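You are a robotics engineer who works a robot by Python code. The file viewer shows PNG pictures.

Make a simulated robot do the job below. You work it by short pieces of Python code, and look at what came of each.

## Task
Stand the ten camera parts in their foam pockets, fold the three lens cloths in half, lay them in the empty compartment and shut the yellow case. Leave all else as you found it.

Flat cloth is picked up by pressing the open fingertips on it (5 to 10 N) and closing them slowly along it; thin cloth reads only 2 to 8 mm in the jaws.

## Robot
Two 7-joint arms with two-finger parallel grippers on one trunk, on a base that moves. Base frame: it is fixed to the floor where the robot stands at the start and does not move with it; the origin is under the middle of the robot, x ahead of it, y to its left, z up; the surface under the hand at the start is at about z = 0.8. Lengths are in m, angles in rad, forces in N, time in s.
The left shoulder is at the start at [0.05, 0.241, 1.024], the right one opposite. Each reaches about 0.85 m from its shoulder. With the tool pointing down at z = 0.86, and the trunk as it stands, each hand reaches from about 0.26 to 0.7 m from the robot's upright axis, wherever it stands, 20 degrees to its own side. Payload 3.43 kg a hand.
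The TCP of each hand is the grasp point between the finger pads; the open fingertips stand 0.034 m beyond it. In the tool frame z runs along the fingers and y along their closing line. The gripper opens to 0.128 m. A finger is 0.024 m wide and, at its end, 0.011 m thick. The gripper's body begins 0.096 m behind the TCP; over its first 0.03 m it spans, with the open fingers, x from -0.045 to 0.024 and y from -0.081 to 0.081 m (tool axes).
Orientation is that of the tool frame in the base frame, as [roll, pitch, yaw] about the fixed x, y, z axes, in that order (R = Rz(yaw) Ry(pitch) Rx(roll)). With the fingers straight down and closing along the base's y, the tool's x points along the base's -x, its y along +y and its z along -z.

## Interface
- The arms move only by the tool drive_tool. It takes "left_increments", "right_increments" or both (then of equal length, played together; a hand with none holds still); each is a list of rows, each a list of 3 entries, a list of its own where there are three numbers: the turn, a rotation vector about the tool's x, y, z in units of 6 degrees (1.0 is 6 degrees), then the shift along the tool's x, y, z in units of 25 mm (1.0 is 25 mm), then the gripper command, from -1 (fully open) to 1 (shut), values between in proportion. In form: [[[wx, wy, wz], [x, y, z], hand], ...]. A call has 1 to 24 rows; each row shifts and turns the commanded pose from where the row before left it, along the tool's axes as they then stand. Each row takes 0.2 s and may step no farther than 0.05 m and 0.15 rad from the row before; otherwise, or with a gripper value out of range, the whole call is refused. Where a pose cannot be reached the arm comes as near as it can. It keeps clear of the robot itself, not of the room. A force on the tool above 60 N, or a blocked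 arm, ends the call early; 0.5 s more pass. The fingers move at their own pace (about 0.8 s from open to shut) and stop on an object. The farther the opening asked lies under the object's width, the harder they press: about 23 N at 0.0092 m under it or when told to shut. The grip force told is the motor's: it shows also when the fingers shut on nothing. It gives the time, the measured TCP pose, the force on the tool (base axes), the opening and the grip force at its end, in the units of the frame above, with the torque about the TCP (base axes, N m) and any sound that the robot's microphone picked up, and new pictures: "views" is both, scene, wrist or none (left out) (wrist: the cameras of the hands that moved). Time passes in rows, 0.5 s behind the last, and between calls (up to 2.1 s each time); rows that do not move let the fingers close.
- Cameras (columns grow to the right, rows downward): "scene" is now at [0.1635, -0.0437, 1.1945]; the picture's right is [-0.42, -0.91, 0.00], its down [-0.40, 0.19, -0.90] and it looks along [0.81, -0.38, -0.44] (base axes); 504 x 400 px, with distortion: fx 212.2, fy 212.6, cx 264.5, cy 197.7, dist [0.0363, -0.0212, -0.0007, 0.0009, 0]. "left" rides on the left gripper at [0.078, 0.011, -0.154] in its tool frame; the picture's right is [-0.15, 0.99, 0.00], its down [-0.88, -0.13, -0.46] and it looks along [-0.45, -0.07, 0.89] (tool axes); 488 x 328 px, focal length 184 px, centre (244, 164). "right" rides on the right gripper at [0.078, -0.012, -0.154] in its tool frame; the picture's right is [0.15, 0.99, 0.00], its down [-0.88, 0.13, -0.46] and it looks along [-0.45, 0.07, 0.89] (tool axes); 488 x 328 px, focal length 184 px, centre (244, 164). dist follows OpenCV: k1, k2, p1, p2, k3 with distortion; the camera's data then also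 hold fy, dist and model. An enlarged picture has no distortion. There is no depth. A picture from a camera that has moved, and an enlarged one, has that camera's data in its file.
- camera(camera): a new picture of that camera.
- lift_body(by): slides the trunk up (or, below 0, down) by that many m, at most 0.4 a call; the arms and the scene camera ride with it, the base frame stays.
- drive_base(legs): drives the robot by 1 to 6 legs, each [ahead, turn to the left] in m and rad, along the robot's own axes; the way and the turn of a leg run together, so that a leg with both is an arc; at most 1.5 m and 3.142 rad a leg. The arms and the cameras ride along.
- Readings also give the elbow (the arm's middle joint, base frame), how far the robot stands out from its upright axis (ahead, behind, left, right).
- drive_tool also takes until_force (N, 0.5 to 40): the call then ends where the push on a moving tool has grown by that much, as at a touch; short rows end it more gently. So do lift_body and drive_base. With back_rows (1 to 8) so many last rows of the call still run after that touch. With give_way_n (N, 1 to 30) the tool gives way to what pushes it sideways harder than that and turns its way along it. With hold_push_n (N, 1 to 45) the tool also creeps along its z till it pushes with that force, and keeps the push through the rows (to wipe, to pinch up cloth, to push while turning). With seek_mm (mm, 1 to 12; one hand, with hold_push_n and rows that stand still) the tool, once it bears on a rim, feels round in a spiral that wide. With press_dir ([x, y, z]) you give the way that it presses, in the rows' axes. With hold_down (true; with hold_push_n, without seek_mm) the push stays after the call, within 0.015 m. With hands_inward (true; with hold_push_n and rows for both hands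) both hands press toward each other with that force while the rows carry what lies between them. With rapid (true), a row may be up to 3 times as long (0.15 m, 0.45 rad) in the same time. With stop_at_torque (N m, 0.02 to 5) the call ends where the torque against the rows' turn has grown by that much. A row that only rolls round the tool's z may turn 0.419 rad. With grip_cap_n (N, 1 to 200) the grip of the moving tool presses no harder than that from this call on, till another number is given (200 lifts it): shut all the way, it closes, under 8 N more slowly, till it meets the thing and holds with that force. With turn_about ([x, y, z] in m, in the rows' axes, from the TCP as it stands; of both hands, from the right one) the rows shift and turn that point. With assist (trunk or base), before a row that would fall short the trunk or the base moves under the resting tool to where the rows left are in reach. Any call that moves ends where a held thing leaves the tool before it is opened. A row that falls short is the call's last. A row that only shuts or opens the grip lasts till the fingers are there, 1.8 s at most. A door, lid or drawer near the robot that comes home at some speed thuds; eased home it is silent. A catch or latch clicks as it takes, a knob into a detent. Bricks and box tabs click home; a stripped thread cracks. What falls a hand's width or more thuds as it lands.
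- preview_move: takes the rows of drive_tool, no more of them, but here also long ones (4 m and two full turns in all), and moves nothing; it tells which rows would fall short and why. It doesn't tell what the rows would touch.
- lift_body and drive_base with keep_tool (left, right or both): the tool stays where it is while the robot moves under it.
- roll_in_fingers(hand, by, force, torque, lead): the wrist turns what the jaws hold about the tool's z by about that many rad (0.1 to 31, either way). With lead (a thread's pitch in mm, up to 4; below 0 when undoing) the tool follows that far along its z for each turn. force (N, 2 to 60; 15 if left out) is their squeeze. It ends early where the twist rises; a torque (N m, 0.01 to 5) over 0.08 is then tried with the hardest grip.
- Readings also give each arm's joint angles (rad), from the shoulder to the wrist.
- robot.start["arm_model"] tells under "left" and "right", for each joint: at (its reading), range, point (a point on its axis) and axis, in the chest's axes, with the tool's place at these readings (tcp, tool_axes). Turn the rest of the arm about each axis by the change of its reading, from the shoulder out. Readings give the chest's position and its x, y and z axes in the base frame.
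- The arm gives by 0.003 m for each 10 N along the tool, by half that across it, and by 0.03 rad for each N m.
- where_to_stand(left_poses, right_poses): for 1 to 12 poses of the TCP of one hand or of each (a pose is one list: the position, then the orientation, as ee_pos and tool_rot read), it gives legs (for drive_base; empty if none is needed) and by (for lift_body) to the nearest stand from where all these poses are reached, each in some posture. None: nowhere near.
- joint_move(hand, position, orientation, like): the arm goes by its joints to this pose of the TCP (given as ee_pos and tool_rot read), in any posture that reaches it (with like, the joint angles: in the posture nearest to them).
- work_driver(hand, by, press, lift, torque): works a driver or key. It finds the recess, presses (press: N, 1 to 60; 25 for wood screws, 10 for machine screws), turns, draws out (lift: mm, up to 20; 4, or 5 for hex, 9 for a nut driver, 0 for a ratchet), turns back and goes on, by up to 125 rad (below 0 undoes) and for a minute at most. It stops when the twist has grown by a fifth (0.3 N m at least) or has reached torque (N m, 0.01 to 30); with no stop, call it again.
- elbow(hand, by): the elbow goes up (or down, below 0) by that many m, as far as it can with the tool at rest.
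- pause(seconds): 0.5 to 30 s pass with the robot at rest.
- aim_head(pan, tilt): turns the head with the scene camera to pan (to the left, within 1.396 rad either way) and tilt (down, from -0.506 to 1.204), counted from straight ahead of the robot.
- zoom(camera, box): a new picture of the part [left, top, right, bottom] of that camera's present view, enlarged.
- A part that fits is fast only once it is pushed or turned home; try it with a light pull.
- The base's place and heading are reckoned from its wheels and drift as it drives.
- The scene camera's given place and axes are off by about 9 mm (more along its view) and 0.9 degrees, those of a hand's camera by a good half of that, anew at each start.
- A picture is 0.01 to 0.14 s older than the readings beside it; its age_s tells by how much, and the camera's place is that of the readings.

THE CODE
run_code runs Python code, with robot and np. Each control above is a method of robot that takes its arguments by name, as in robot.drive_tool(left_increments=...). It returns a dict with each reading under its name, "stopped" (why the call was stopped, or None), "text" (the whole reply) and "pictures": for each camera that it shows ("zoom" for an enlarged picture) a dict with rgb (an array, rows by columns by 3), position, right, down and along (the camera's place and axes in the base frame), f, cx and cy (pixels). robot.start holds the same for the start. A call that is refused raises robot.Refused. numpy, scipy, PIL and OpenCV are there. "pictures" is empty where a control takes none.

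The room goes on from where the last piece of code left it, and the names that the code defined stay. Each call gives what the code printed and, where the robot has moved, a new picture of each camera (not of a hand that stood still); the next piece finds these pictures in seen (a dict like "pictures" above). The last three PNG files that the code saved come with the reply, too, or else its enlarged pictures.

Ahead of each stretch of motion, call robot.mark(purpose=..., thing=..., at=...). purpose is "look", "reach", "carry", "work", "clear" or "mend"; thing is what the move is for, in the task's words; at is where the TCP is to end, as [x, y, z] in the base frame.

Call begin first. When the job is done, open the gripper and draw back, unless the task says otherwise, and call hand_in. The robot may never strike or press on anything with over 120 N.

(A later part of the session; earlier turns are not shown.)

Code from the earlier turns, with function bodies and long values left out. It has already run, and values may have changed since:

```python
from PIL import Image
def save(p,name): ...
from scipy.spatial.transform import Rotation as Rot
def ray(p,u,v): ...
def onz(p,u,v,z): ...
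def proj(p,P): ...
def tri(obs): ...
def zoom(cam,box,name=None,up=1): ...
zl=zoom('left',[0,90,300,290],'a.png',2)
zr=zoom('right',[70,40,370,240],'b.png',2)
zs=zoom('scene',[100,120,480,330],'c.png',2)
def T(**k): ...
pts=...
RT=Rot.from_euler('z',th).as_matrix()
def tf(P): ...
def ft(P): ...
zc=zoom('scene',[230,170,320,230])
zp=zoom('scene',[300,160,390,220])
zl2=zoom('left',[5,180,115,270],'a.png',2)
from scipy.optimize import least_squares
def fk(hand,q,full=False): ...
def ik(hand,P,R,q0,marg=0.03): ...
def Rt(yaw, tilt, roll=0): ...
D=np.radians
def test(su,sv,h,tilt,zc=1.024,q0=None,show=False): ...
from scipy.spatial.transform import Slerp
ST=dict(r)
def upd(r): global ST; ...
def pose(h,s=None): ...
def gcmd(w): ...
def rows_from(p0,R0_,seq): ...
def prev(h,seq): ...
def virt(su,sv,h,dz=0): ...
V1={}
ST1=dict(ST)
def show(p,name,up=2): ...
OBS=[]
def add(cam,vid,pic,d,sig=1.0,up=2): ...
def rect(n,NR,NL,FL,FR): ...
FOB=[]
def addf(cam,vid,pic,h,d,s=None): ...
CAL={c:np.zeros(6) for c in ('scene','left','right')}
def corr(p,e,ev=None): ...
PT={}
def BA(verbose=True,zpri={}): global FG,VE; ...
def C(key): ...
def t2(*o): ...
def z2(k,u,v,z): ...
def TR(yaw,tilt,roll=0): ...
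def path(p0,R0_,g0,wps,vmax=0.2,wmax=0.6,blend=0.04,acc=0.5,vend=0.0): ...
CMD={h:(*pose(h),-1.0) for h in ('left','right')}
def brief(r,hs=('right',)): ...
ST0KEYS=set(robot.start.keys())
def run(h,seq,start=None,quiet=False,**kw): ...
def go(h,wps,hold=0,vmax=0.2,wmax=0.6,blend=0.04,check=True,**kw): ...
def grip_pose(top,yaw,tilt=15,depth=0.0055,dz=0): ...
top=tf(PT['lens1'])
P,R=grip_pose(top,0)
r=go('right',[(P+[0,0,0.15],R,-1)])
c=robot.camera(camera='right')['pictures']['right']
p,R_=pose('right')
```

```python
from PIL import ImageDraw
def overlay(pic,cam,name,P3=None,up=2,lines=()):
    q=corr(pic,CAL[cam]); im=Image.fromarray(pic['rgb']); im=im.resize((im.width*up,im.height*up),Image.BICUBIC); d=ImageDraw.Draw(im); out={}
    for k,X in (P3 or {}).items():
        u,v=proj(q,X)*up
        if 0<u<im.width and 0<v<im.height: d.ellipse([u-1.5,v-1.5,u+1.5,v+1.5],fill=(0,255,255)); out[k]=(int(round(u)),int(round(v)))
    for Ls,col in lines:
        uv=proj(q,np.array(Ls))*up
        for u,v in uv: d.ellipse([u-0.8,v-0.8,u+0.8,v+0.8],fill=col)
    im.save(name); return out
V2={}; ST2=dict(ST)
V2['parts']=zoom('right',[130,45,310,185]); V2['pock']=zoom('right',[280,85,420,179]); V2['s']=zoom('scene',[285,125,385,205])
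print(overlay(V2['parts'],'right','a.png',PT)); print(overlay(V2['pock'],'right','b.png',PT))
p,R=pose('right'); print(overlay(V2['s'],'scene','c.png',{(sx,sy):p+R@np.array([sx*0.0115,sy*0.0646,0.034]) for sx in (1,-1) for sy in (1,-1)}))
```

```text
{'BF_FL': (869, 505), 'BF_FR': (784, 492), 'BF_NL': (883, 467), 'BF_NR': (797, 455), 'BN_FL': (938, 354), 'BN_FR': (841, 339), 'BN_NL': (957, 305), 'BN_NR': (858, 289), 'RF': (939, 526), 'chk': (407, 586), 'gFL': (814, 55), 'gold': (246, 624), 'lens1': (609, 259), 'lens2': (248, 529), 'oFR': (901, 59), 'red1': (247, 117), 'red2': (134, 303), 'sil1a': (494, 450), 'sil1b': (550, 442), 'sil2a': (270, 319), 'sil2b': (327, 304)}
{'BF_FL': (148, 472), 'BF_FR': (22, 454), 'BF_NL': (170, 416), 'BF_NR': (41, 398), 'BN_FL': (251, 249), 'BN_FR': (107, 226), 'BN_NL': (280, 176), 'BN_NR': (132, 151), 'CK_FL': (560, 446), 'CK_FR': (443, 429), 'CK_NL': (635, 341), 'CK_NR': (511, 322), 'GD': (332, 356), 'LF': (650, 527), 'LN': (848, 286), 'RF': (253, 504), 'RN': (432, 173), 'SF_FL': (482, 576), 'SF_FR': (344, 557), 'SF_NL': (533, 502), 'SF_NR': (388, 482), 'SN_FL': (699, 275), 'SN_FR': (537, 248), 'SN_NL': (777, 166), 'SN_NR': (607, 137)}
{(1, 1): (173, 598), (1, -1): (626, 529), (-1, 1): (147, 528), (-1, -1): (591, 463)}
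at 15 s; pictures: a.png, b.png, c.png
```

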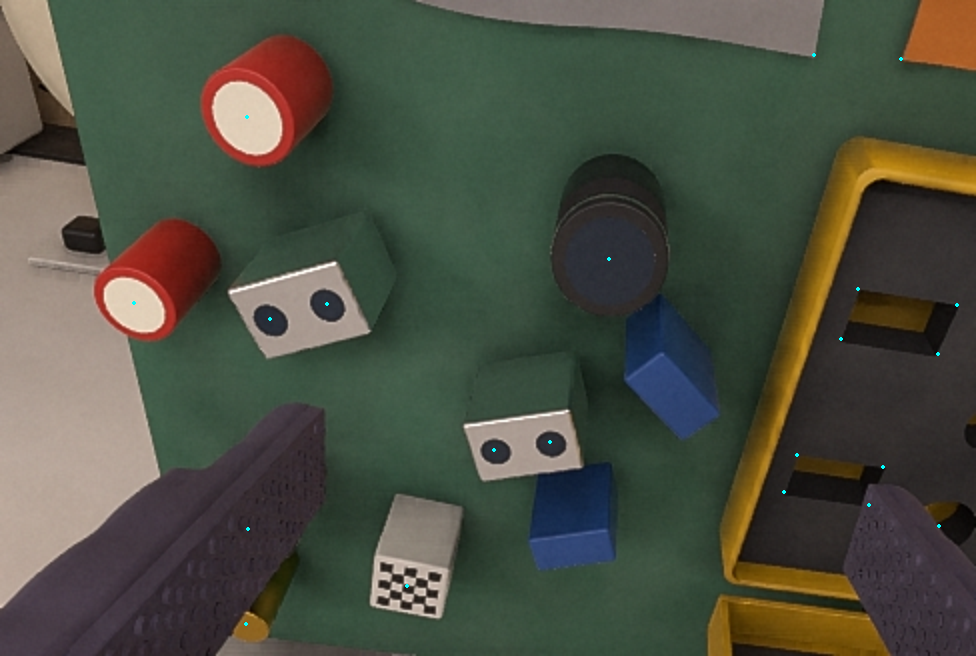

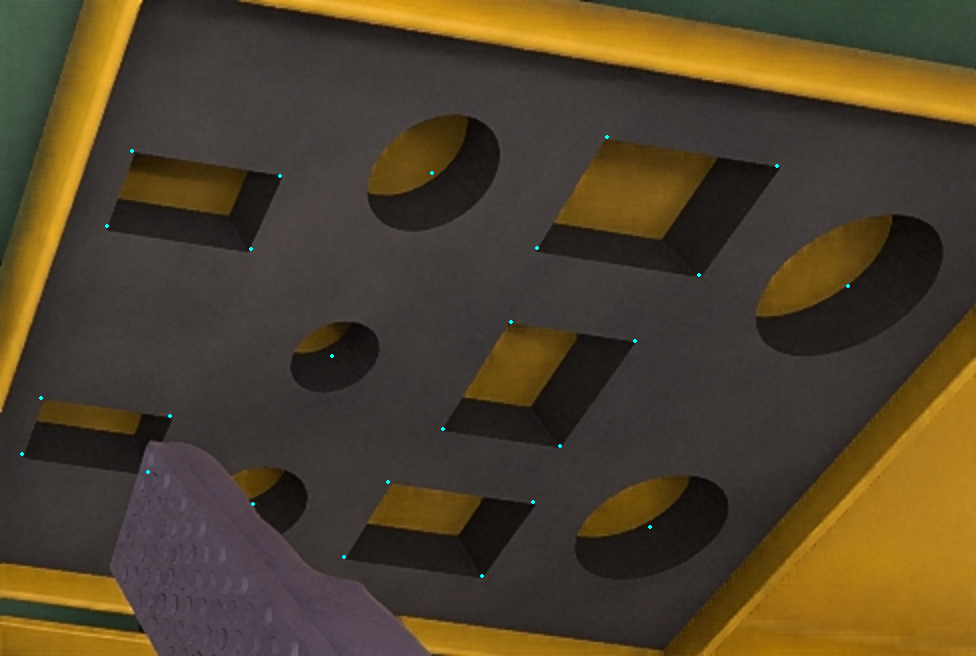

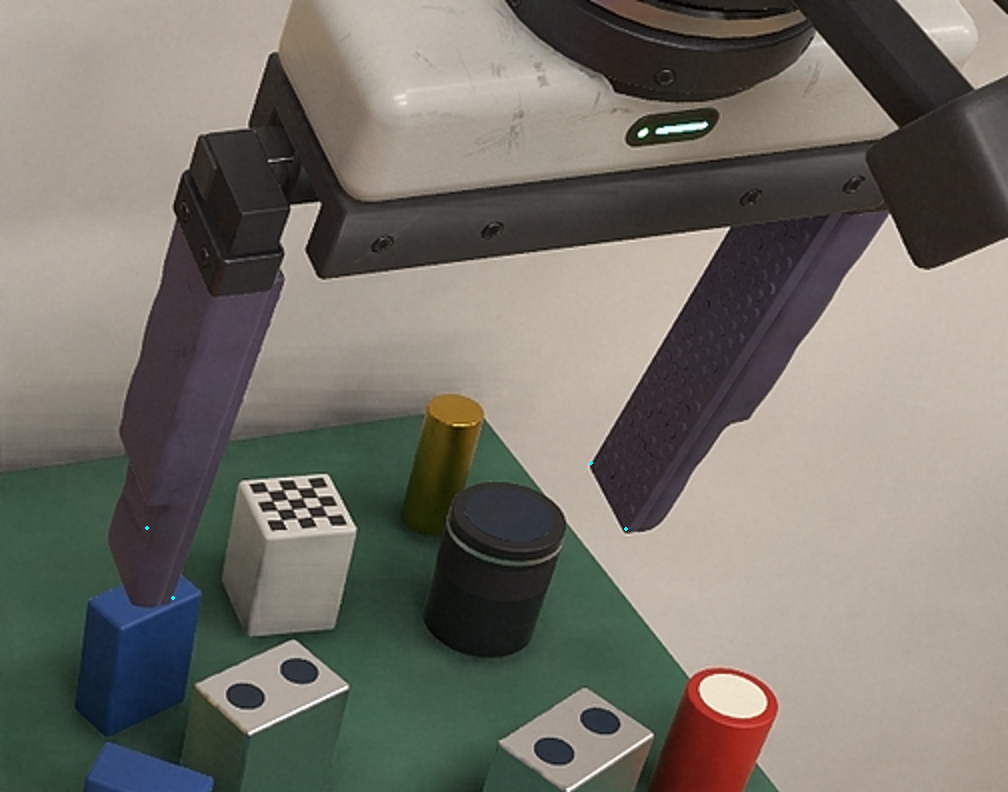

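```python
add('right','r2',V2['parts'],dict(red1=(248,118),red2=(134,304),sil2a=(270,320),sil2b=(327,305),sil1a=(495,451),sil1b=(551,443),lens1=(610,260),chk=(408,587),gFL=(815,55),oFR=(902,59)),0.6)
add('right','r2',V2['pock'],{**rect('BN',(133,152),(282,177),(252,251),(107,227)),**rect('SN',(608,138),(779,168),(700,276),(537,249)),**rect('CK',(511,322),(636,342),(561,447),(443,430)),**rect('SF',(389,483),(535,503),(483,577),(344,558)),'RN':(434,173),'GD':(334,357),'LN':(849,285),'LF':(651,527)},0.6)
addf('scene','s1',V2['s'],'right',{(1,-1):(626,531),(-1,-1):(590,464),(1,1):(172,599)},ST2)
BA()
def pc(n): return np.mean([tf(PT[n+'_'+k]) for k in ('NL','NR','FL','FR')],0)
POCK={n:pc(n) for n in ('BN','BF','SN','SF','CK')}; POCK.update({n:tf(PT[n]) for n in ('LN','LF','RN','RF','GD')})
for k,v in POCK.items(): print(k,v)
for k in ('lens1','lens2','red1','red2','gold','chk','sil1a','sil1b','sil2a','sil2b','oFR','gFL'): print(k,tf(PT[k]))
top=tf(PT['lens1']); P,R=grip_pose(top,0,depth=0.004)
robot.mark(purpose='reach',thing='camera part: lens',at=list(map(float,P)))
r=go('right',[(P,R,gcmd(0.060))],vmax=0.15)
pic=zoom('right',[170,100,320,200])
ring=lambda c,rad,n=48:[ft(np.array(c)+[rad*np.cos(t),rad*np.sin(t),0]) for t in np.linspace(0,2*np.pi,n,endpoint=False)]
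overlay(pic,'right','a.png',PT,lines=[(ring(top,0.021),(255,0,0))])
```

```text
rms 0.5181665883210645 drift [-0.0043 -0.0084  0.0055] finger [0.0005 0.0006 0.0001]
[[ 0.0042 -0.0006 -0.0153 -0.0073  0.0123  0.0064]
 [ 0.0058 -0.0059 -0.0097  0.0007  0.0006  0.0042]
 [-0.0008  0.0005 -0.005   0.003   0.0072  0.0023]]
sd [[0.0011 0.0012 0.0008 0.0021 0.002  0.0019]
 [0.0005 0.0006 0.001  0.0022 0.0016 0.0017]
 [0.0005 0.0005 0.0008 0.0019 0.0018 0.0017]]
pt sd [0.001  0.0007 0.0013]
[(('s1', 'lens2'), array([2.3, 2. ])), (('s0', 'lens2'), array([ 1.3, -2.2]))]
BN [ 0.3437 -0.5195  0.8241]
BF [ 0.4239 -0.5199  0.824 ]
SN [ 0.3257 -0.3974  0.8243]
SF [ 0.4422 -0.3976  0.824 ]
CK [ 0.3838 -0.3974  0.8247]
LN [ 0.3385 -0.3311  0.8242]
LF [ 0.4287 -0.3315  0.8245]
RN [ 0.3256 -0.4603  0.8242]
RF [ 0.4418 -0.4607  0.824 ]
GD [ 0.3841 -0.4606  0.8239]
lens1 [ 0.3249 -0.6401  0.8516]
lens2 [ 0.4764 -0.7845  0.8523]
red1 [ 0.2983 -0.7644  0.8478]
red2 [ 0.3724 -0.8161  0.8474]
gold [ 0.5407 -0.793   0.8534]
chk [ 0.5049 -0.7128  0.8478]
sil1a [ 0.4152 -0.6754  0.8499]
sil1b [ 0.4073 -0.6525  0.8498]
sil2a [ 0.3692 -0.7641  0.8499]
sil2b [ 0.3596 -0.7422  0.8497]
oFR [ 0.2572 -0.5467  0.8015]
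gFL [ 0.2611 -0.5771  0.7996]
right t 16.6 tcp [ 0.3187 -0.6393  0.87  ] err mm [-0.   0.8 -0.8] rot [-0.09  0.33  0.06] F [ 4.3 -0.6  0. ] w 0.0598 grip 0.1 stopped None
  > right joints allow a turn about the tool's z of: [1.92, -4.189]
at 17 s; pictures: scene, right, a.png
```

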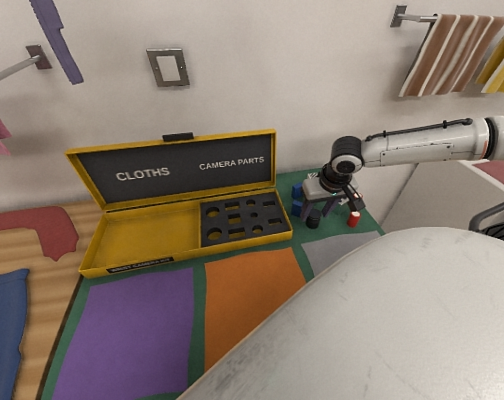

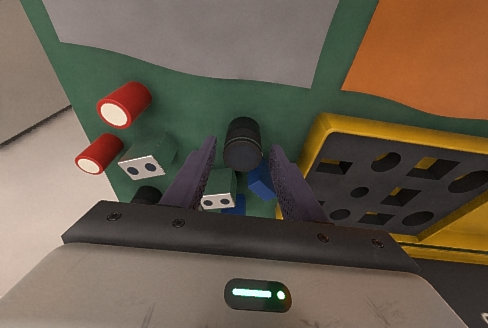

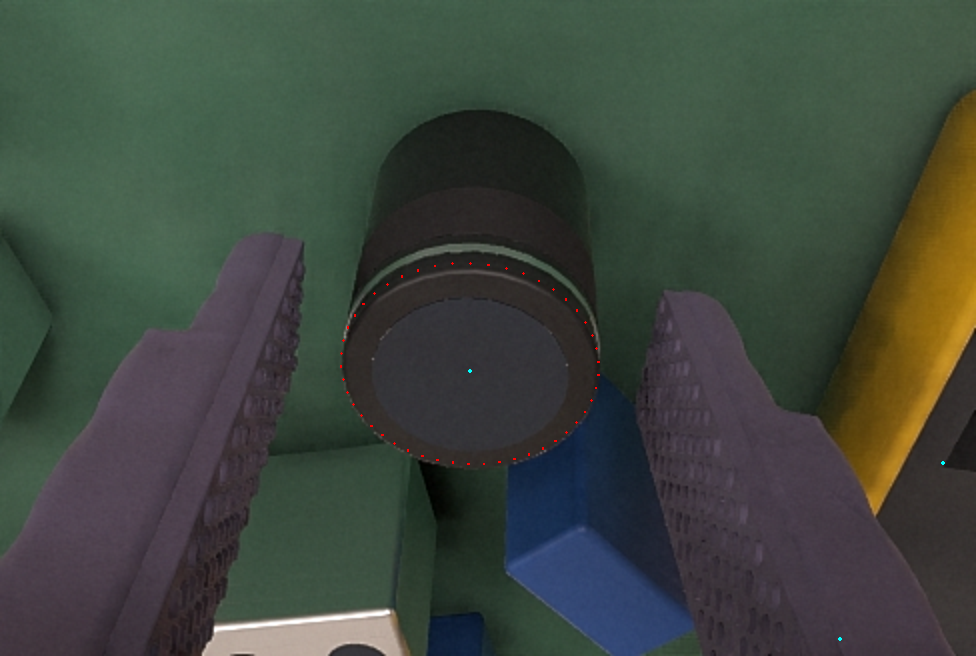

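```python
ZT=0.7987; ZF=0.8242
PARTS=dict(
 lens1=dict(top=tf(PT['lens1']),yaw=0,w=0.042,d=None),lens2=dict(top=tf(PT['lens2']),yaw=0,w=0.042,d=None),
 red1=dict(top=tf(PT['red1']),yaw=0,w=0.030,d=None),red2=dict(top=tf(PT['red2']),yaw=0,w=0.030,d=None),
 gold=dict(top=tf(PT['gold']),yaw=0,w=0.022,d=None),chk=dict(top=tf(PT['chk']),yaw=-5.5,w=0.0355,d=0.0355),
 sil1=dict(top=(tf(PT['sil1a'])+tf(PT['sil1b']))/2,yaw=19,w=0.045,d=0.029),sil2=dict(top=(tf(PT['sil2a'])+tf(PT['sil2b']))/2,yaw=23.5,w=0.045,d=0.029),
 blu1=dict(top=np.array([0.3768,-0.6072,0.8500]),yaw=-39.5,w=0.038,d=0.018),blu2=dict(top=np.array([0.4644,-0.6370,0.8497]),yaw=19.5,w=0.038,d=0.018))
HELD={}
def close(name):
    pt=PARTS[name]; g=gcmd(pt['w']-0.011); c=CMD['right']
    r=run('right',[(c[0],c[1],g)]*2)
    p,R=pose('right'); rel=R.T@(ft(pt['top'])-p); print('rel mm',rel*1000); rel[1]=0
    Rp=RT@Rot.from_euler('z',D(pt['yaw'])).as_matrix()
    HELD.update(name=name,rel=rel,Rrel=R.T@Rp,H=pt['top'][2]-ZT,g=g)
def outline(c,Rp,w,d,n=48):
    if d is None: L=[[w/2*np.cos(t),w/2*np.sin(t),0] for t in np.linspace(0,2*np.pi,n,endpoint=False)]
    else:
        s=np.linspace(-1,1,n//4,endpoint=False); L=[[d/2*x,w/2,0] for x in s]+[[-d/2*x,-w/2,0] for x in s]+[[d/2,-w/2*x,0] for x in s]+[[-d/2,w/2*x,0] for x in s]
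    return np.array(L)@Rp.T+c
def place_pose(pk,zb,yaw=0,tilt=15,off=(0,0)):
    R=TR(yaw,tilt); Rp=R@HELD['Rrel']; bottom=ft(np.r_[POCK[pk][:2]+off,zb])
    return bottom+Rp[:,2]*HELD['H']-R@HELD['rel'],R
def look_held(pk,name='a.png',box=(185,95,305,185)):
    pt=PARTS[HELD['name']]; p,R=pose('right'); Rp=R@HELD['Rrel']; top=p+R@HELD['rel']; bot=top-Rp[:,2]*HELD['H']
    pic=zoom('right',box); po=ft(np.r_[POCK[pk][:2],ZF])
    overlay(pic,'right',name,{'t':top},lines=[(outline(top,Rp,pt['w'],pt['d']),(255,0,0)),(outline(bot,Rp,pt['w'],pt['d']),(255,255,0)),(outline(po,RT,pt['w']+0.003,None if pt['d'] is None else pt['d']+0.003),(0,255,255))])
    print('bottom vs pocket mm',np.round((bot-po)@RT*1000,1)); return pic
def carry(pk,yaw=0,tilt=15,gap=0.007,zc=0.878):
    P,R=place_pose(pk,ZF+gap,yaw,tilt); c=CMD['right']; g=HELD['g']
    robot.mark(purpose='carry',thing='camera part to its foam pocket',at=list(map(float,place_pose(pk,0.803,yaw,tilt)[0])))
    return go('right',[(c[0]+[0,0,zc-ZT],c[1],g),(P+[0,0,zc-ZF-gap],R,g),(P,R,g)],blend=[0.025,0.025])
close('lens1')
pic=zoom('right',[170,100,320,200],'b.png',2)
```

```text
right t 17.6 tcp [ 0.3186 -0.6396  0.8711] err mm [-0.1  0.4  0.3] rot [-0.2   0.33  0.03] F [ 4.4 -0.8 -0.1] w 0.0409 grip 22.8 stopped None
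  > left_mean force: [-0.78, 0.79, -0.54]
  > right_mean force: [4.02, -1.79, 0.04]
  > right joints allow a turn about the tool's z of: [1.92, -4.189]
rel mm [-1.2056 -0.3657 20.46  ]
at 18 s; pictures: scene, right, b.png
```

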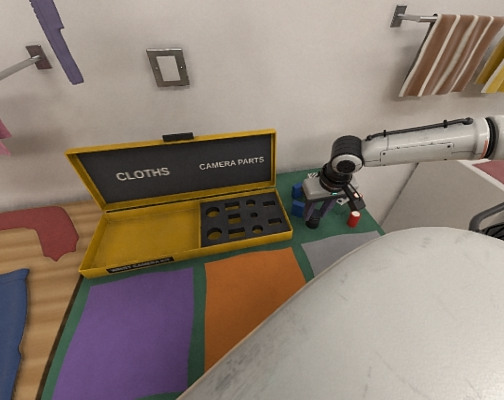

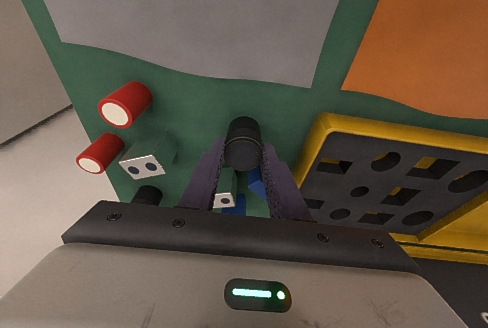

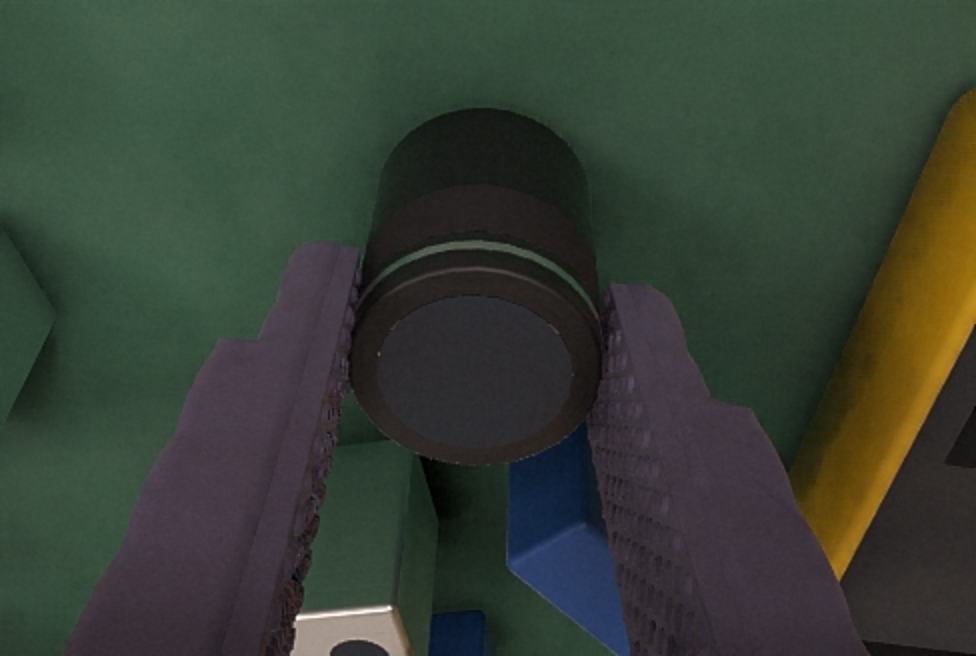

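```python
r=carry('LF')
pic=look_held('LF')
print(r['right_joint angles'])
```

```text
right t 20.8 tcp [ 0.4217 -0.3316  0.9029] err mm [-0.3  0.1 -0.7] rot [ 0.09  0.1  -0.01] F [ 3.   0.2 -1.9] w 0.0409 grip 22.5 stopped None
  > right joints allow a turn about the tool's z of: [2.618, -4.189]
bottom vs pocket mm [-0.4  0.2  6.3]
[1.08, 0.483, -0.932, 1.388, 0.815, -1.728, 1.105]
at 21 s; pictures: scene, right, a.png
```

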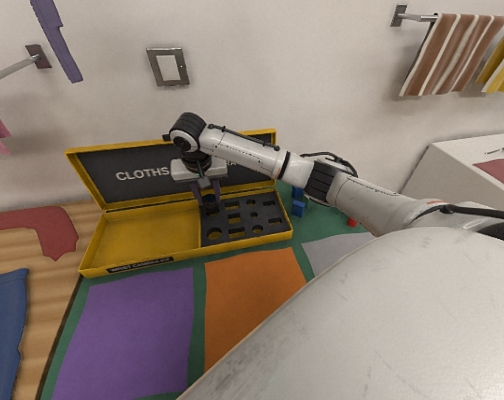

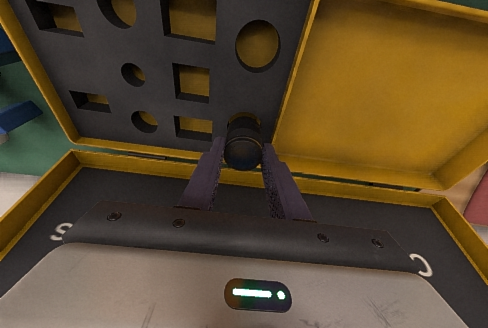

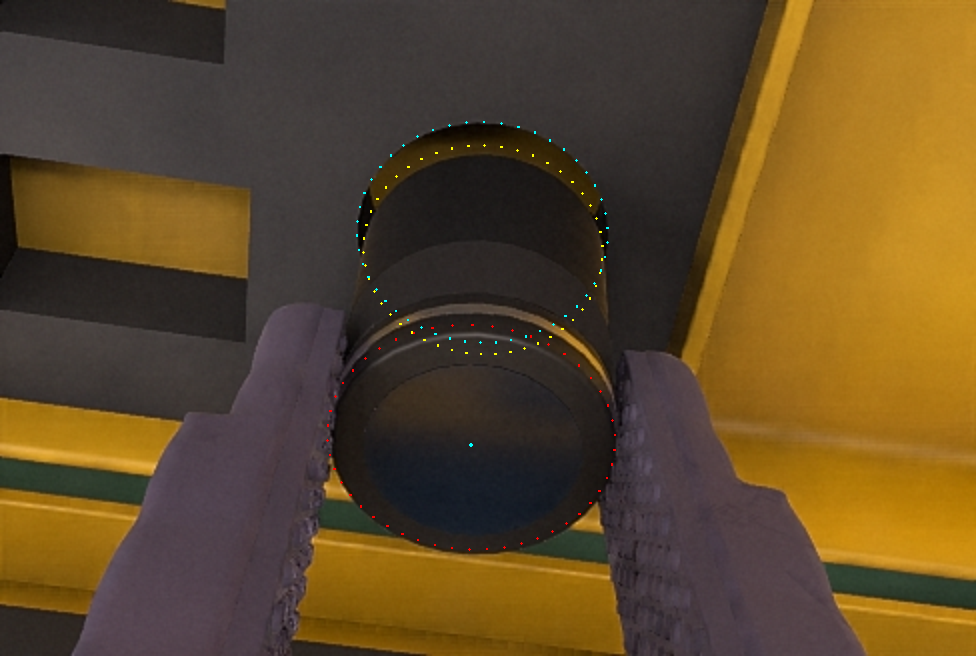

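```python
def look2(pk,cam,name,half=22):
    pt=PARTS[HELD['name']]; p,R=pose('right'); Rp=R@HELD['Rrel']; top=p+R@HELD['rel']; bot=top-Rp[:,2]*HELD['H']; po=ft(np.r_[POCK[pk][:2],ZF])
    full=robot.camera(camera=cam)['pictures'][cam]; u,v=proj(corr(full,CAL[cam]),po+[0,0,0.02])
    pic=zoom(cam,[u-42,v-28,u+42,v+28])
    overlay(pic,cam,name,{'t':top},lines=[(outline(top,Rp,pt['w'],pt['d']),(255,0,0)),(outline(bot,Rp,pt['w'],pt['d']),(255,255,0)),(outline(po,RT,pt['w']+0.003,None if pt['d'] is None else pt['d']+0.003),(0,255,255))])
    return pic
look2('LF','scene','a.png'); look2('LF','left','b.png'); _=zoom('right',[170,100,320,200],'c.png',2)
```

```text
at 21 s; pictures: a.png, b.png, c.png
```

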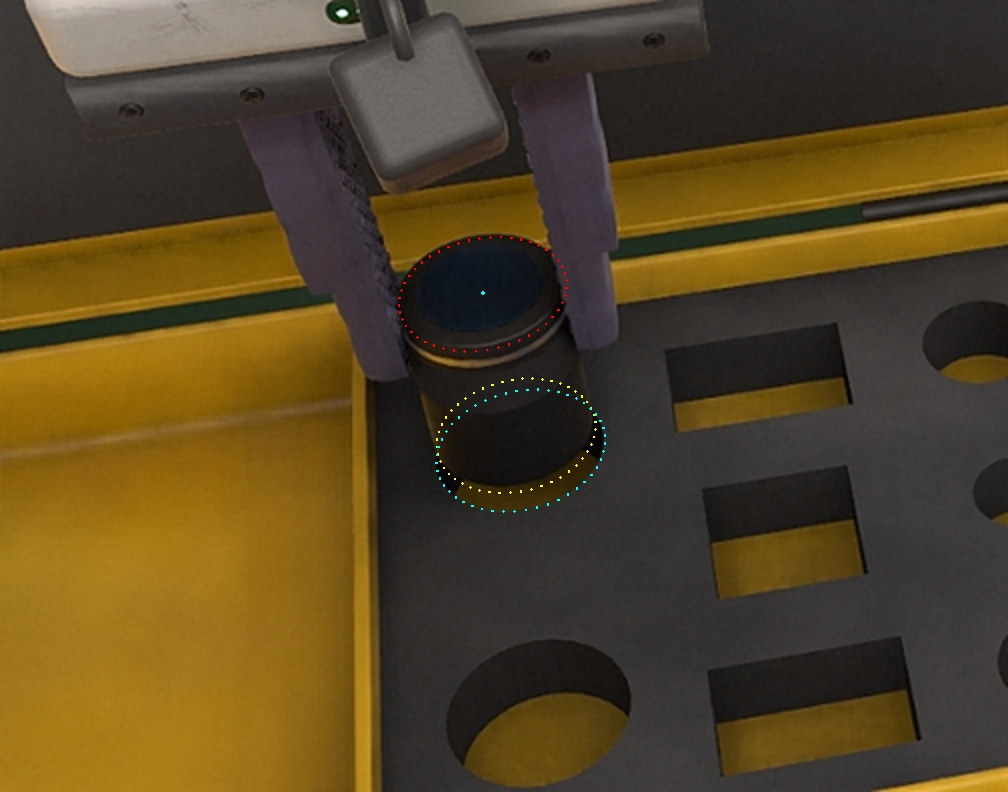

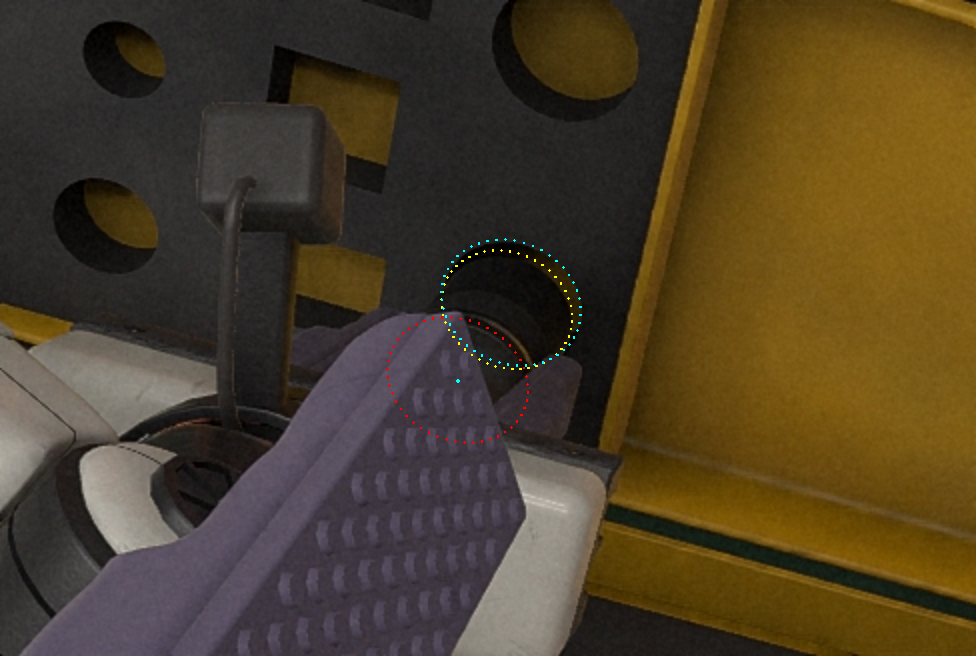

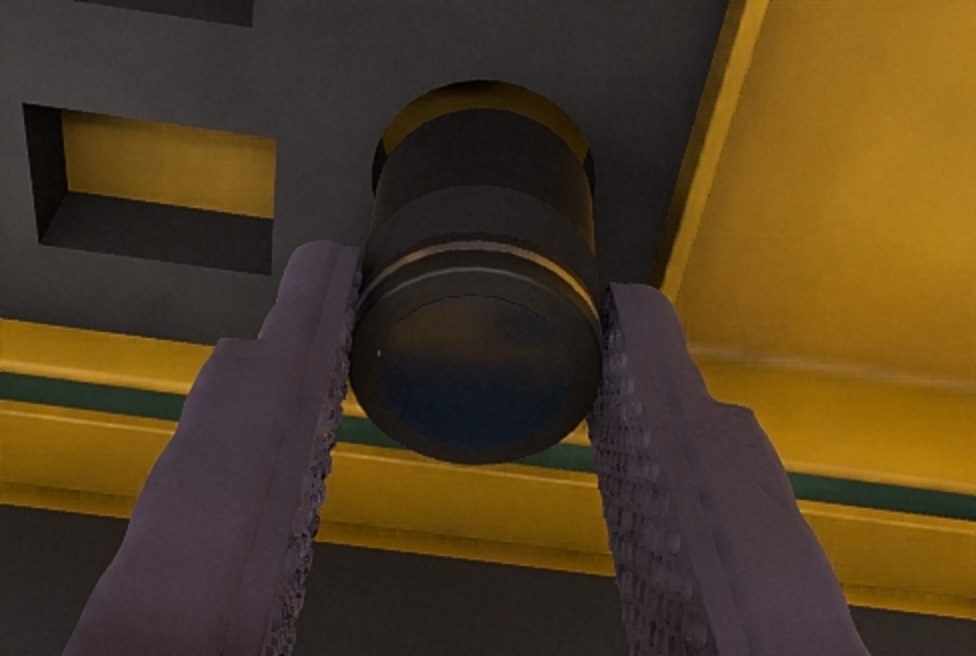

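```python
def bottom_z():
    p,R=pose('right'); return tf(p+R@HELD['rel']-(R@HELD['Rrel'])[:,2]*HELD['H'])
def lower(pk,yaw=0,tilt=15,zb=0.799,off=(0,0),F=6):
    P,R=place_pose(pk,zb,yaw,tilt,off); c=CMD['right']; n=int(np.ceil((c[0][2]-P[2])/0.005))
    seq=[(np.r_[P[:2],c[0][2]+(P[2]-c[0][2])*(i+1)/n],R,HELD['g']) for i in range(n)]
    r=run('right',seq,until_force=F)
    print('bottom',bottom_z(),'pocket',POCK[pk])
    return r
r=lower('LF')
print(r['text'])
```

```text
right t 22.9 tcp [ 0.4216 -0.3314  0.8752] err mm [-0.3  0.3  3.8] rot [ 0.09  0.1  -0.01] F [1.7 0.5 0.9] w 0.0409 grip 22.8 stopped stopped in row 7 (right hand): the force on the tool changed by as much as was asked; the commanded pose now lies on the row's line, as far along as the tool got
  > right joints allow a turn about the tool's z of: [2.618, -4.189]
  > stopped in row 7 (right hand): the force on the tool changed by as much as was asked; the commanded pose now lies on the row's line, as far along as the tool got
bottom [ 0.4283 -0.3311  0.8028] pocket [ 0.4287 -0.3315  0.8245]
time: 22.9
left_ee_pos: [0.6717, -0.1223, 1.3042]
left_tool_rot: [-3.142, -0.002, -2.946]
left_force: [-1.4, -0.4, -0.2]
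left_moment: [0.15, -0.46, 0.08]
left_width: 0.1281
left_gripper_force: 0.0
left_joint angles: [2.524, -0.084, -2.103, 0.791, 2.628, -1.899, 0.789]
left_elbow: [0.436, 0.025, 1.427]
right_ee_pos: [0.8681, -0.3215, 0.8752]
right_tool_rot: [3.14, 0.26, 2.869]
right_force: [1.8, 0.0, 0.9]
right_moment: [-0.13, 0.65, 0.25]
right_width: 0.0409
right_gripper_force: 22.8
right_joint angles: [1.035, 0.476, -0.944, 1.365, 0.787, -1.672, 1.103]
right_elbow: [0.606, -0.52, 1.049]
right joints allow a turn about the tool's z of: [2.618, -4.189]
trunk travel left (down, up): [-0.354, 0.047]
robot x, y, heading: [0.2412, -0.2152, 0.19]
stands out: [0.63, 0.28, 0.3, 0.44]
chest position: [0.2413, -0.2145, 1.1828]
chest axes: [[0.9816, 0.191, 0.0001], [-0.191, 0.9816, 0.0], [-0.0001, 0.0, 1.0]]
head pan, tilt: [-0.681, 0.752]
stopped in row 7 (right hand): the force on the tool changed by as much as was asked; the commanded pose now lies on the row's line, as far along as the tool got
at 23 s; pictures: scene, right
```

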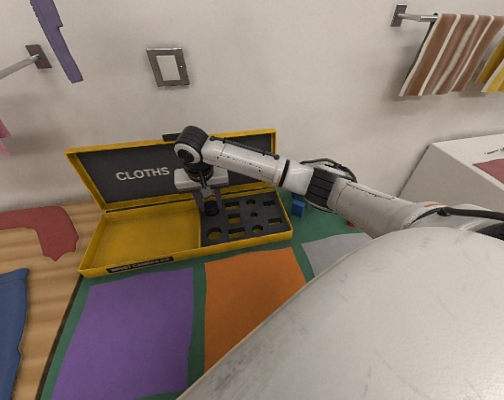

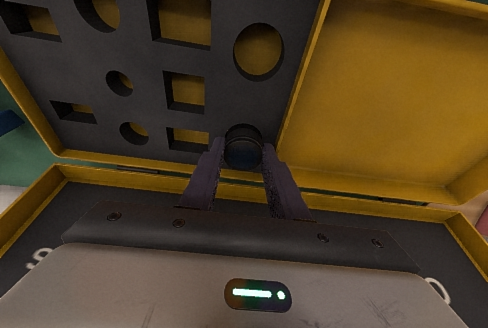

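```python
def resync(h):
    p,R=pose(h); c=CMD[h]; CMD[h]=(np.r_[c[0][:2],p[2]],c[1],c[2])
resync('right')
def fing(n,extra=0.008):
    pt=PARTS[n]; Rz=Rot.from_euler('z',D(pt['yaw'])).as_matrix()
    L=[[x,s*(pt['w']/2+extra+y),0] for x in np.linspace(-0.015,0.013,8) for y in (0,0.006,0.012) for s in (1,-1)]
    return (np.array(L)@Rz.T+pt['top'])[:,:2]
for n in PARTS:
    F=fing(n); o={}
    for m,pt in PARTS.items():
        if m in (n,'lens1'): continue
        Lm=outline(pt['top'],Rot.from_euler('z',D(pt['yaw'])).as_matrix(),pt['w'],pt['d'])[:,:2]
        dd=np.linalg.norm(F[:,None]-Lm[None],axis=2).min()
        if dd<0.02: o[m]=round(float(dd),4)
    print(n,o,'wall',round(-0.560-F[:,1].max(),4))
def release_and_reach(nxt,tilt=15,depth=0.0055,extra=0.016,zup=0.045,yaw=None):
    old=PARTS[HELD['name']]; c=CMD['right']; go_=gcmd(old['w']+0.006)
    robot.mark(purpose='clear',thing='camera part in its pocket',at=list(map(float,c[0]+[0,0,zup])))
    run('right',[(c[0],c[1],go_)],quiet=True)
    print('released w',ST['right_width'],ST['right_gripper_force'])
    assert ST['right_gripper_force']<5
    pt=PARTS[nxt]
    if yaw is not None: pt['yaw']=yaw
    P,R=grip_pose(pt['top'],pt['yaw'],tilt,depth); g=gcmd(pt['w']+extra); zt=c[0][2]+zup
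    robot.mark(purpose='reach',thing='camera part',at=list(map(float,P)))
    r=go('right',[(np.r_[c[0][:2],zt],c[1],go_),(np.r_[P[:2],zt],R,g),(P,R,g)],blend=[0.018,0.018])
    pic=zoom('right',(185,95,305,185)); Rp=RT@Rot.from_euler('z',D(pt['yaw'])).as_matrix(); top=ft(pt['top'])
    overlay(pic,'right','a.png',{'t':top},lines=[(outline(top,Rp,pt['w'],pt['d']),(255,0,0)),(outline(np.r_[top[:2],0.80],Rp,pt['w'],pt['d']),(255,255,0))])
    return pic
```

```text
lens1 {} wall 0.0391
lens2 {'chk': 0.0142} wall 0.1835
red1 {} wall 0.1694
red2 {'sil2': 0.002} wall 0.2211
gold {} wall 0.202
chk {'lens2': 0.0159} wall 0.1138
sil1 {'blu1': 0.0096} wall 0.0596
sil2 {'red2': 0.0036} wall 0.149
blu1 {} wall 0.0076
blu2 {} wall 0.0359
at 23 s; pictures: none, as the robot has not moved
```

```python
pic=release_and_reach('sil2',extra=0.011)
```

```text
released w 0.0479 0.0
right t 27.2 tcp [ 0.3584 -0.7547  0.867 ] err mm [-0.3  1.  -0.5] rot [ 0.07 -0.11 -0.03] F [ 1.2 -2.2  0.3] w 0.056 grip 0.1 stopped None
  > right joints allow a turn about the tool's z of: [2.967, -2.967]
at 27 s; pictures: scene, right, a.png
```

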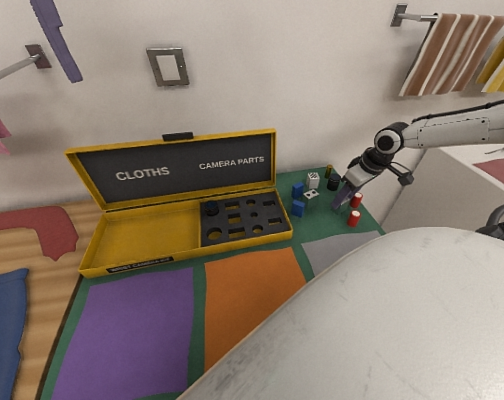

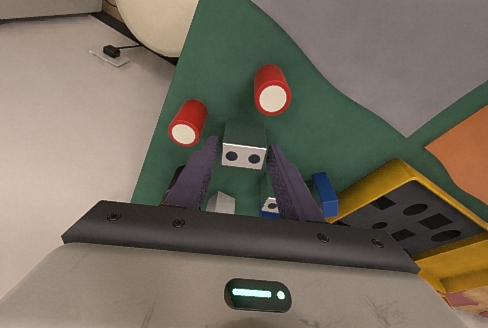

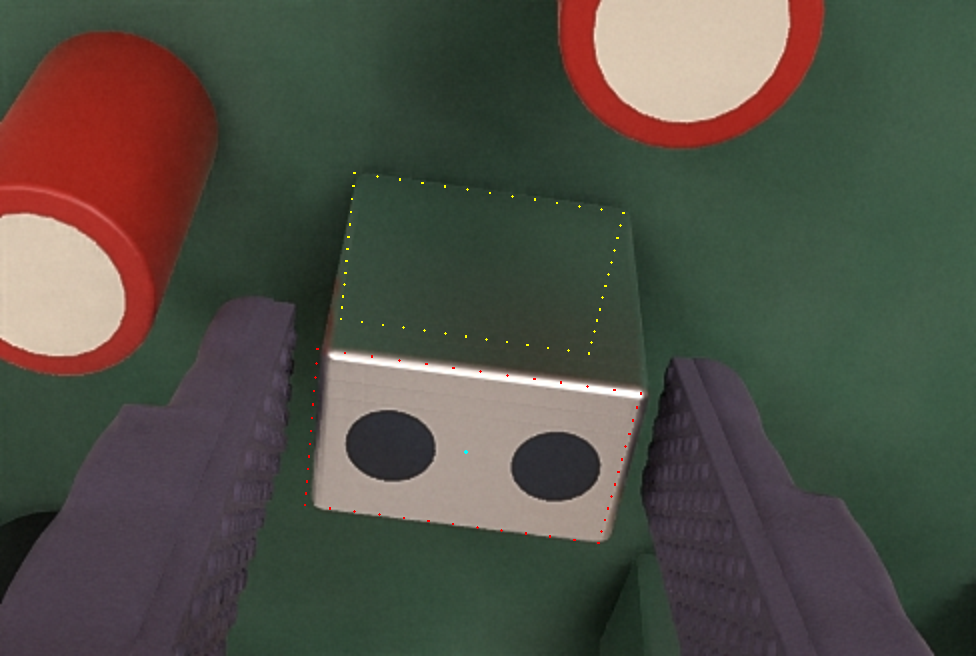

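```python
close('sil2'); assert 0.040<ST['right_width']<0.047
r=carry('SF',gap=0.005); pic=look_held('SF')
```

```text
right t 28.2 tcp [ 0.3582 -0.7547  0.8671] err mm [-0.5  0.9 -0.4] rot [ 0.07 -0.11 -0.03] F [ 1.5 -2.4  0.1] w 0.0451 grip 22.5 stopped None
  > left_mean force: [-1.26, 0.31, -0.98]
  > right_mean force: [0.71, -2.59, 0.21]
  > right joints allow a turn about the tool's z of: [2.967, -2.967]
rel mm [-1.5537 -1.0389 18.3704]
right t 31.6 tcp [ 0.4356 -0.397   0.897 ] err mm [-0.5  0.6 -0.6] rot [ 0.02 -0.01  0.09] F [ 1.4 -0.3 -1.6] w 0.0451 grip 23.5 stopped None
  > right joints allow a turn about the tool's z of: [2.967, -4.189]
bottom vs pocket mm [-0.5  0.7  4.4]
at 32 s; pictures: scene, right, a.png
```

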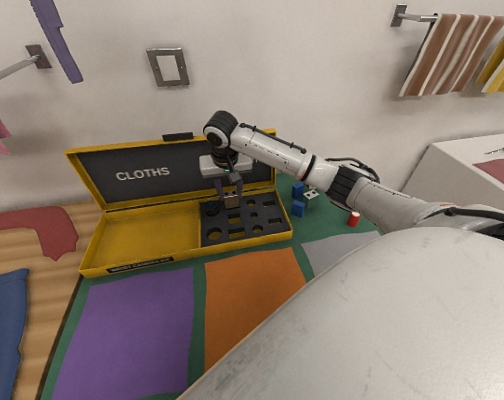

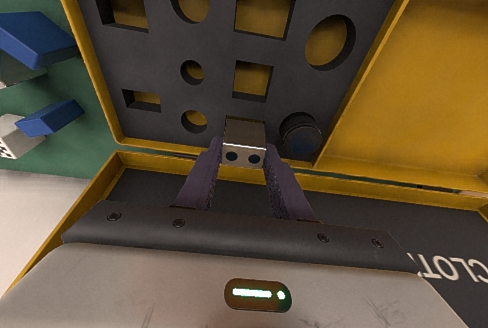

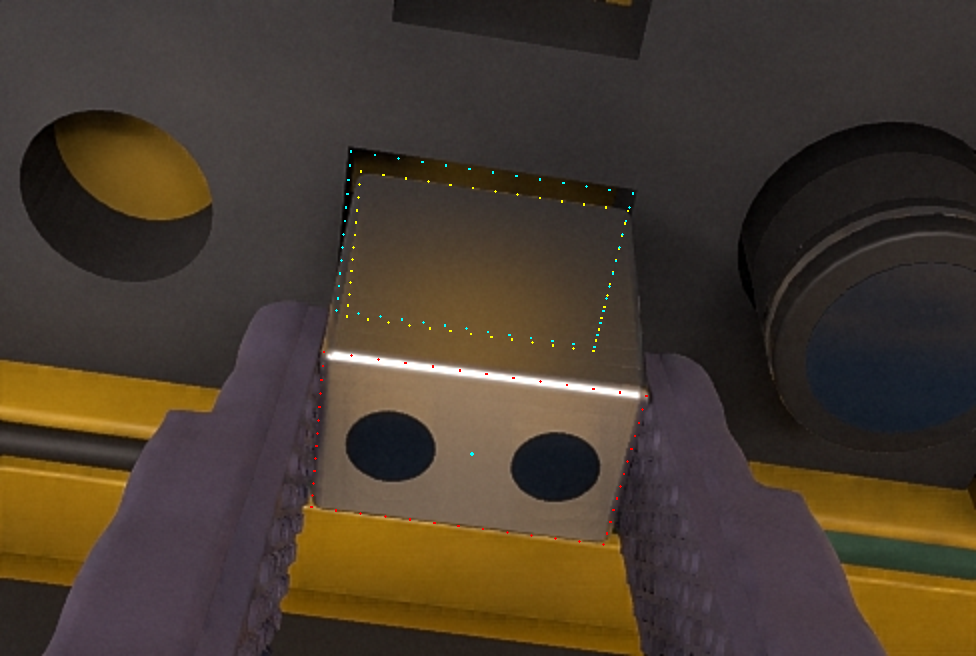

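```python
def seat(pk,**k):
    r=lower(pk,**k); resync('right'); z=bottom_z()[2]
    assert z<0.8055, 'not seated'
seat('SF',off=(0,-0.0003))
pic=release_and_reach('red2',yaw=10)
```

```text
right t 33.8 tcp [ 0.4356 -0.3971  0.8712] err mm [-0.5  0.9  3.8] rot [ 0.02 -0.13  0.09] F [ 3.5 -0.8  0.4] w 0.0451 grip 22.9 stopped stopped in row 7 (right hand): the force on the tool changed by as much as was asked; the commanded pose now lies on the row's line, as far along as the tool got
  > right joints allow a turn about the tool's z of: [2.967, -4.189]
  > stopped in row 7 (right hand): the force on the tool changed by as much as was asked; the commanded pose now lies on the row's line, as far along as the tool got
bottom [ 0.4419 -0.3971  0.8028] pocket [ 0.4422 -0.3976  0.824 ]
released w 0.0514 0.0
right t 38.4 tcp [ 0.3664 -0.8165  0.8635] err mm [ 0.1  0.7 -1.6] rot [-0.06  0.21  0.16] F [ 1.8 -1.8 -0.3] w 0.0462 grip 0.0 stopped None
  > right joints allow a turn about the tool's z of: [3.491, -2.967]
at 38 s; pictures: scene, right, a.png
```

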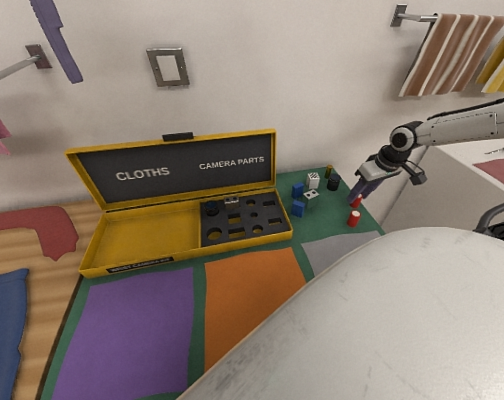

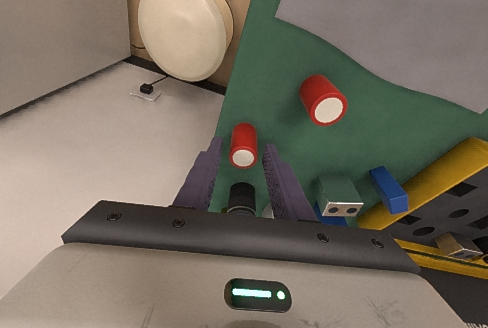

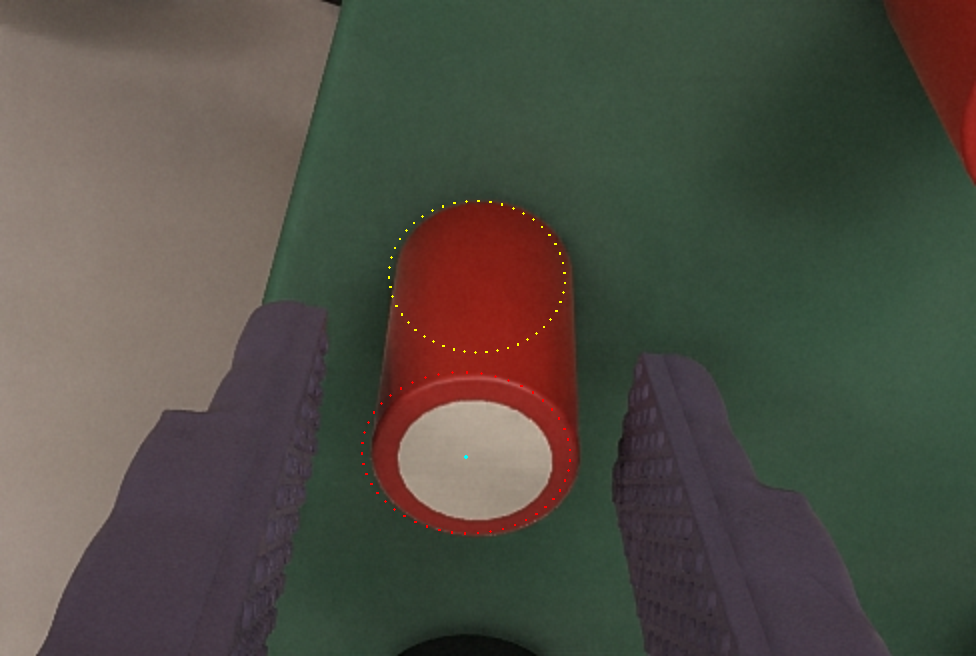

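```python
close('red2'); assert 0.025<ST['right_width']<0.032
r=carry('RF',gap=0.005); pic=look_held('RF')
```

```text
right t 39.4 tcp [ 0.3663 -0.8164  0.8645] err mm [-0.   0.8 -0.6] rot [-0.06  0.21  0.16] F [ 2.1 -1.6 -0.3] w 0.0287 grip 21.3 stopped None
  > left_mean force: [-1.69, -0.44, -2.08]
  > right_mean force: [1.49, -2.16, -0.32]
  > right joints allow a turn about the tool's z of: [3.491, -2.967]
rel mm [-1.5156 -0.7569 18.0852]
right t 42.9 tcp [ 0.4353 -0.4601  0.8939] err mm [-0.2  0.7 -1.1] rot [0.2  0.1  0.13] F [ 2.2 -0.2 -0.6] w 0.0287 grip 21.2 stopped None
  > right joints allow a turn about the tool's z of: [3.142, -4.014]
bottom vs pocket mm [-0.3  0.9  3.9]
at 43 s; pictures: scene, right, a.png
```

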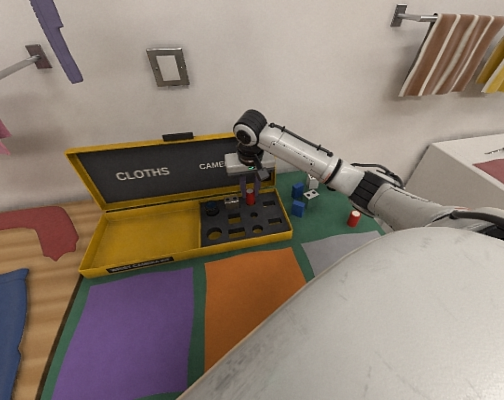

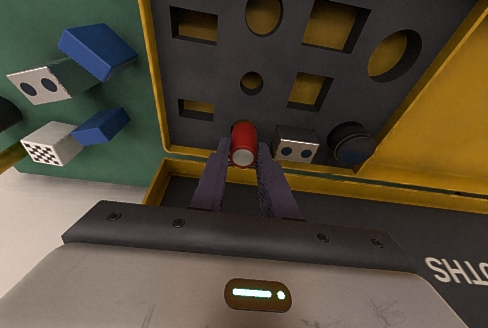

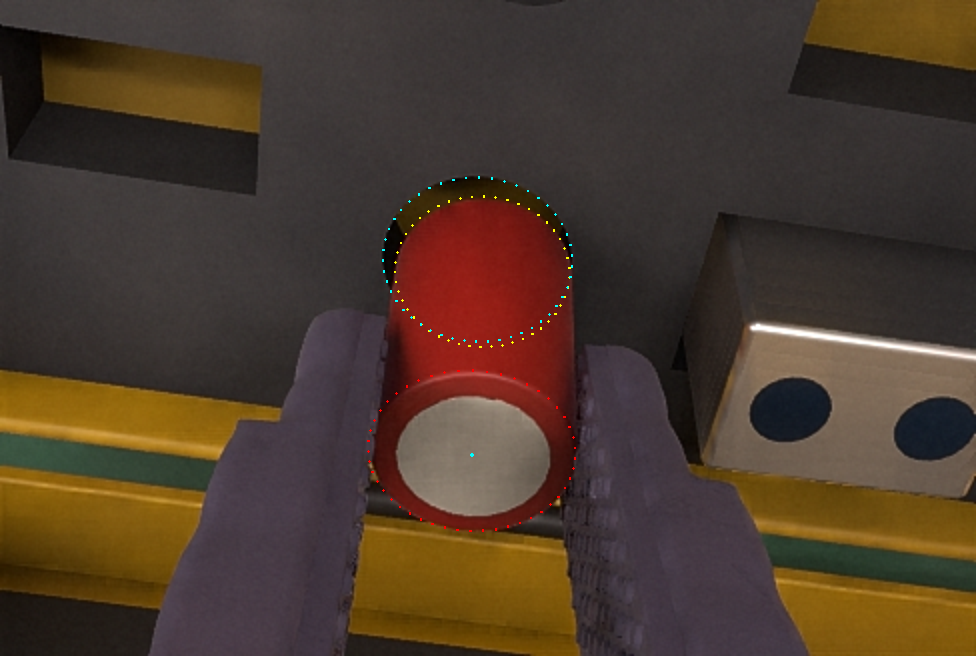

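```python
def seat_auto(pk,extra=(0,0),**k):
    e=bottom_z()[:2]-POCK[pk][:2]; seat(pk,off=-0.85*e+np.array(extra),**k)
seat_auto('RF')
pic=release_and_reach('blu2',depth=0.0035,extra=0.014)
```

```text
right t 45.1 tcp [ 0.4357 -0.4605  0.8686] err mm [0.  1.  3.8] rot [ 0.2   0.1  -0.04] F [ 1.8 -0.3  1.5] w 0.0287 grip 21.9 stopped stopped in row 7 (right hand): the force on the tool changed by as much as was asked; the commanded pose now lies on the row's line, as far along as the tool got
  > right joints allow a turn about the tool's z of: [3.142, -4.014]
  > stopped in row 7 (right hand): the force on the tool changed by as much as was asked; the commanded pose now lies on the row's line, as far along as the tool got
bottom [ 0.4419 -0.4602  0.8028] pocket [ 0.4418 -0.4607  0.824 ]
released w 0.0357 0.1
right t 48.0 tcp [ 0.4587 -0.639   0.8691] err mm [ 0.2  0.1 -0.3] rot [ 0.02 -0.13 -0.11] F [ 4.  -1.6 -0.5] w 0.0514 grip 0.1 stopped None
  > right joints allow a turn about the tool's z of: [4.189, -3.142]
at 48 s; pictures: scene, right, a.png
```

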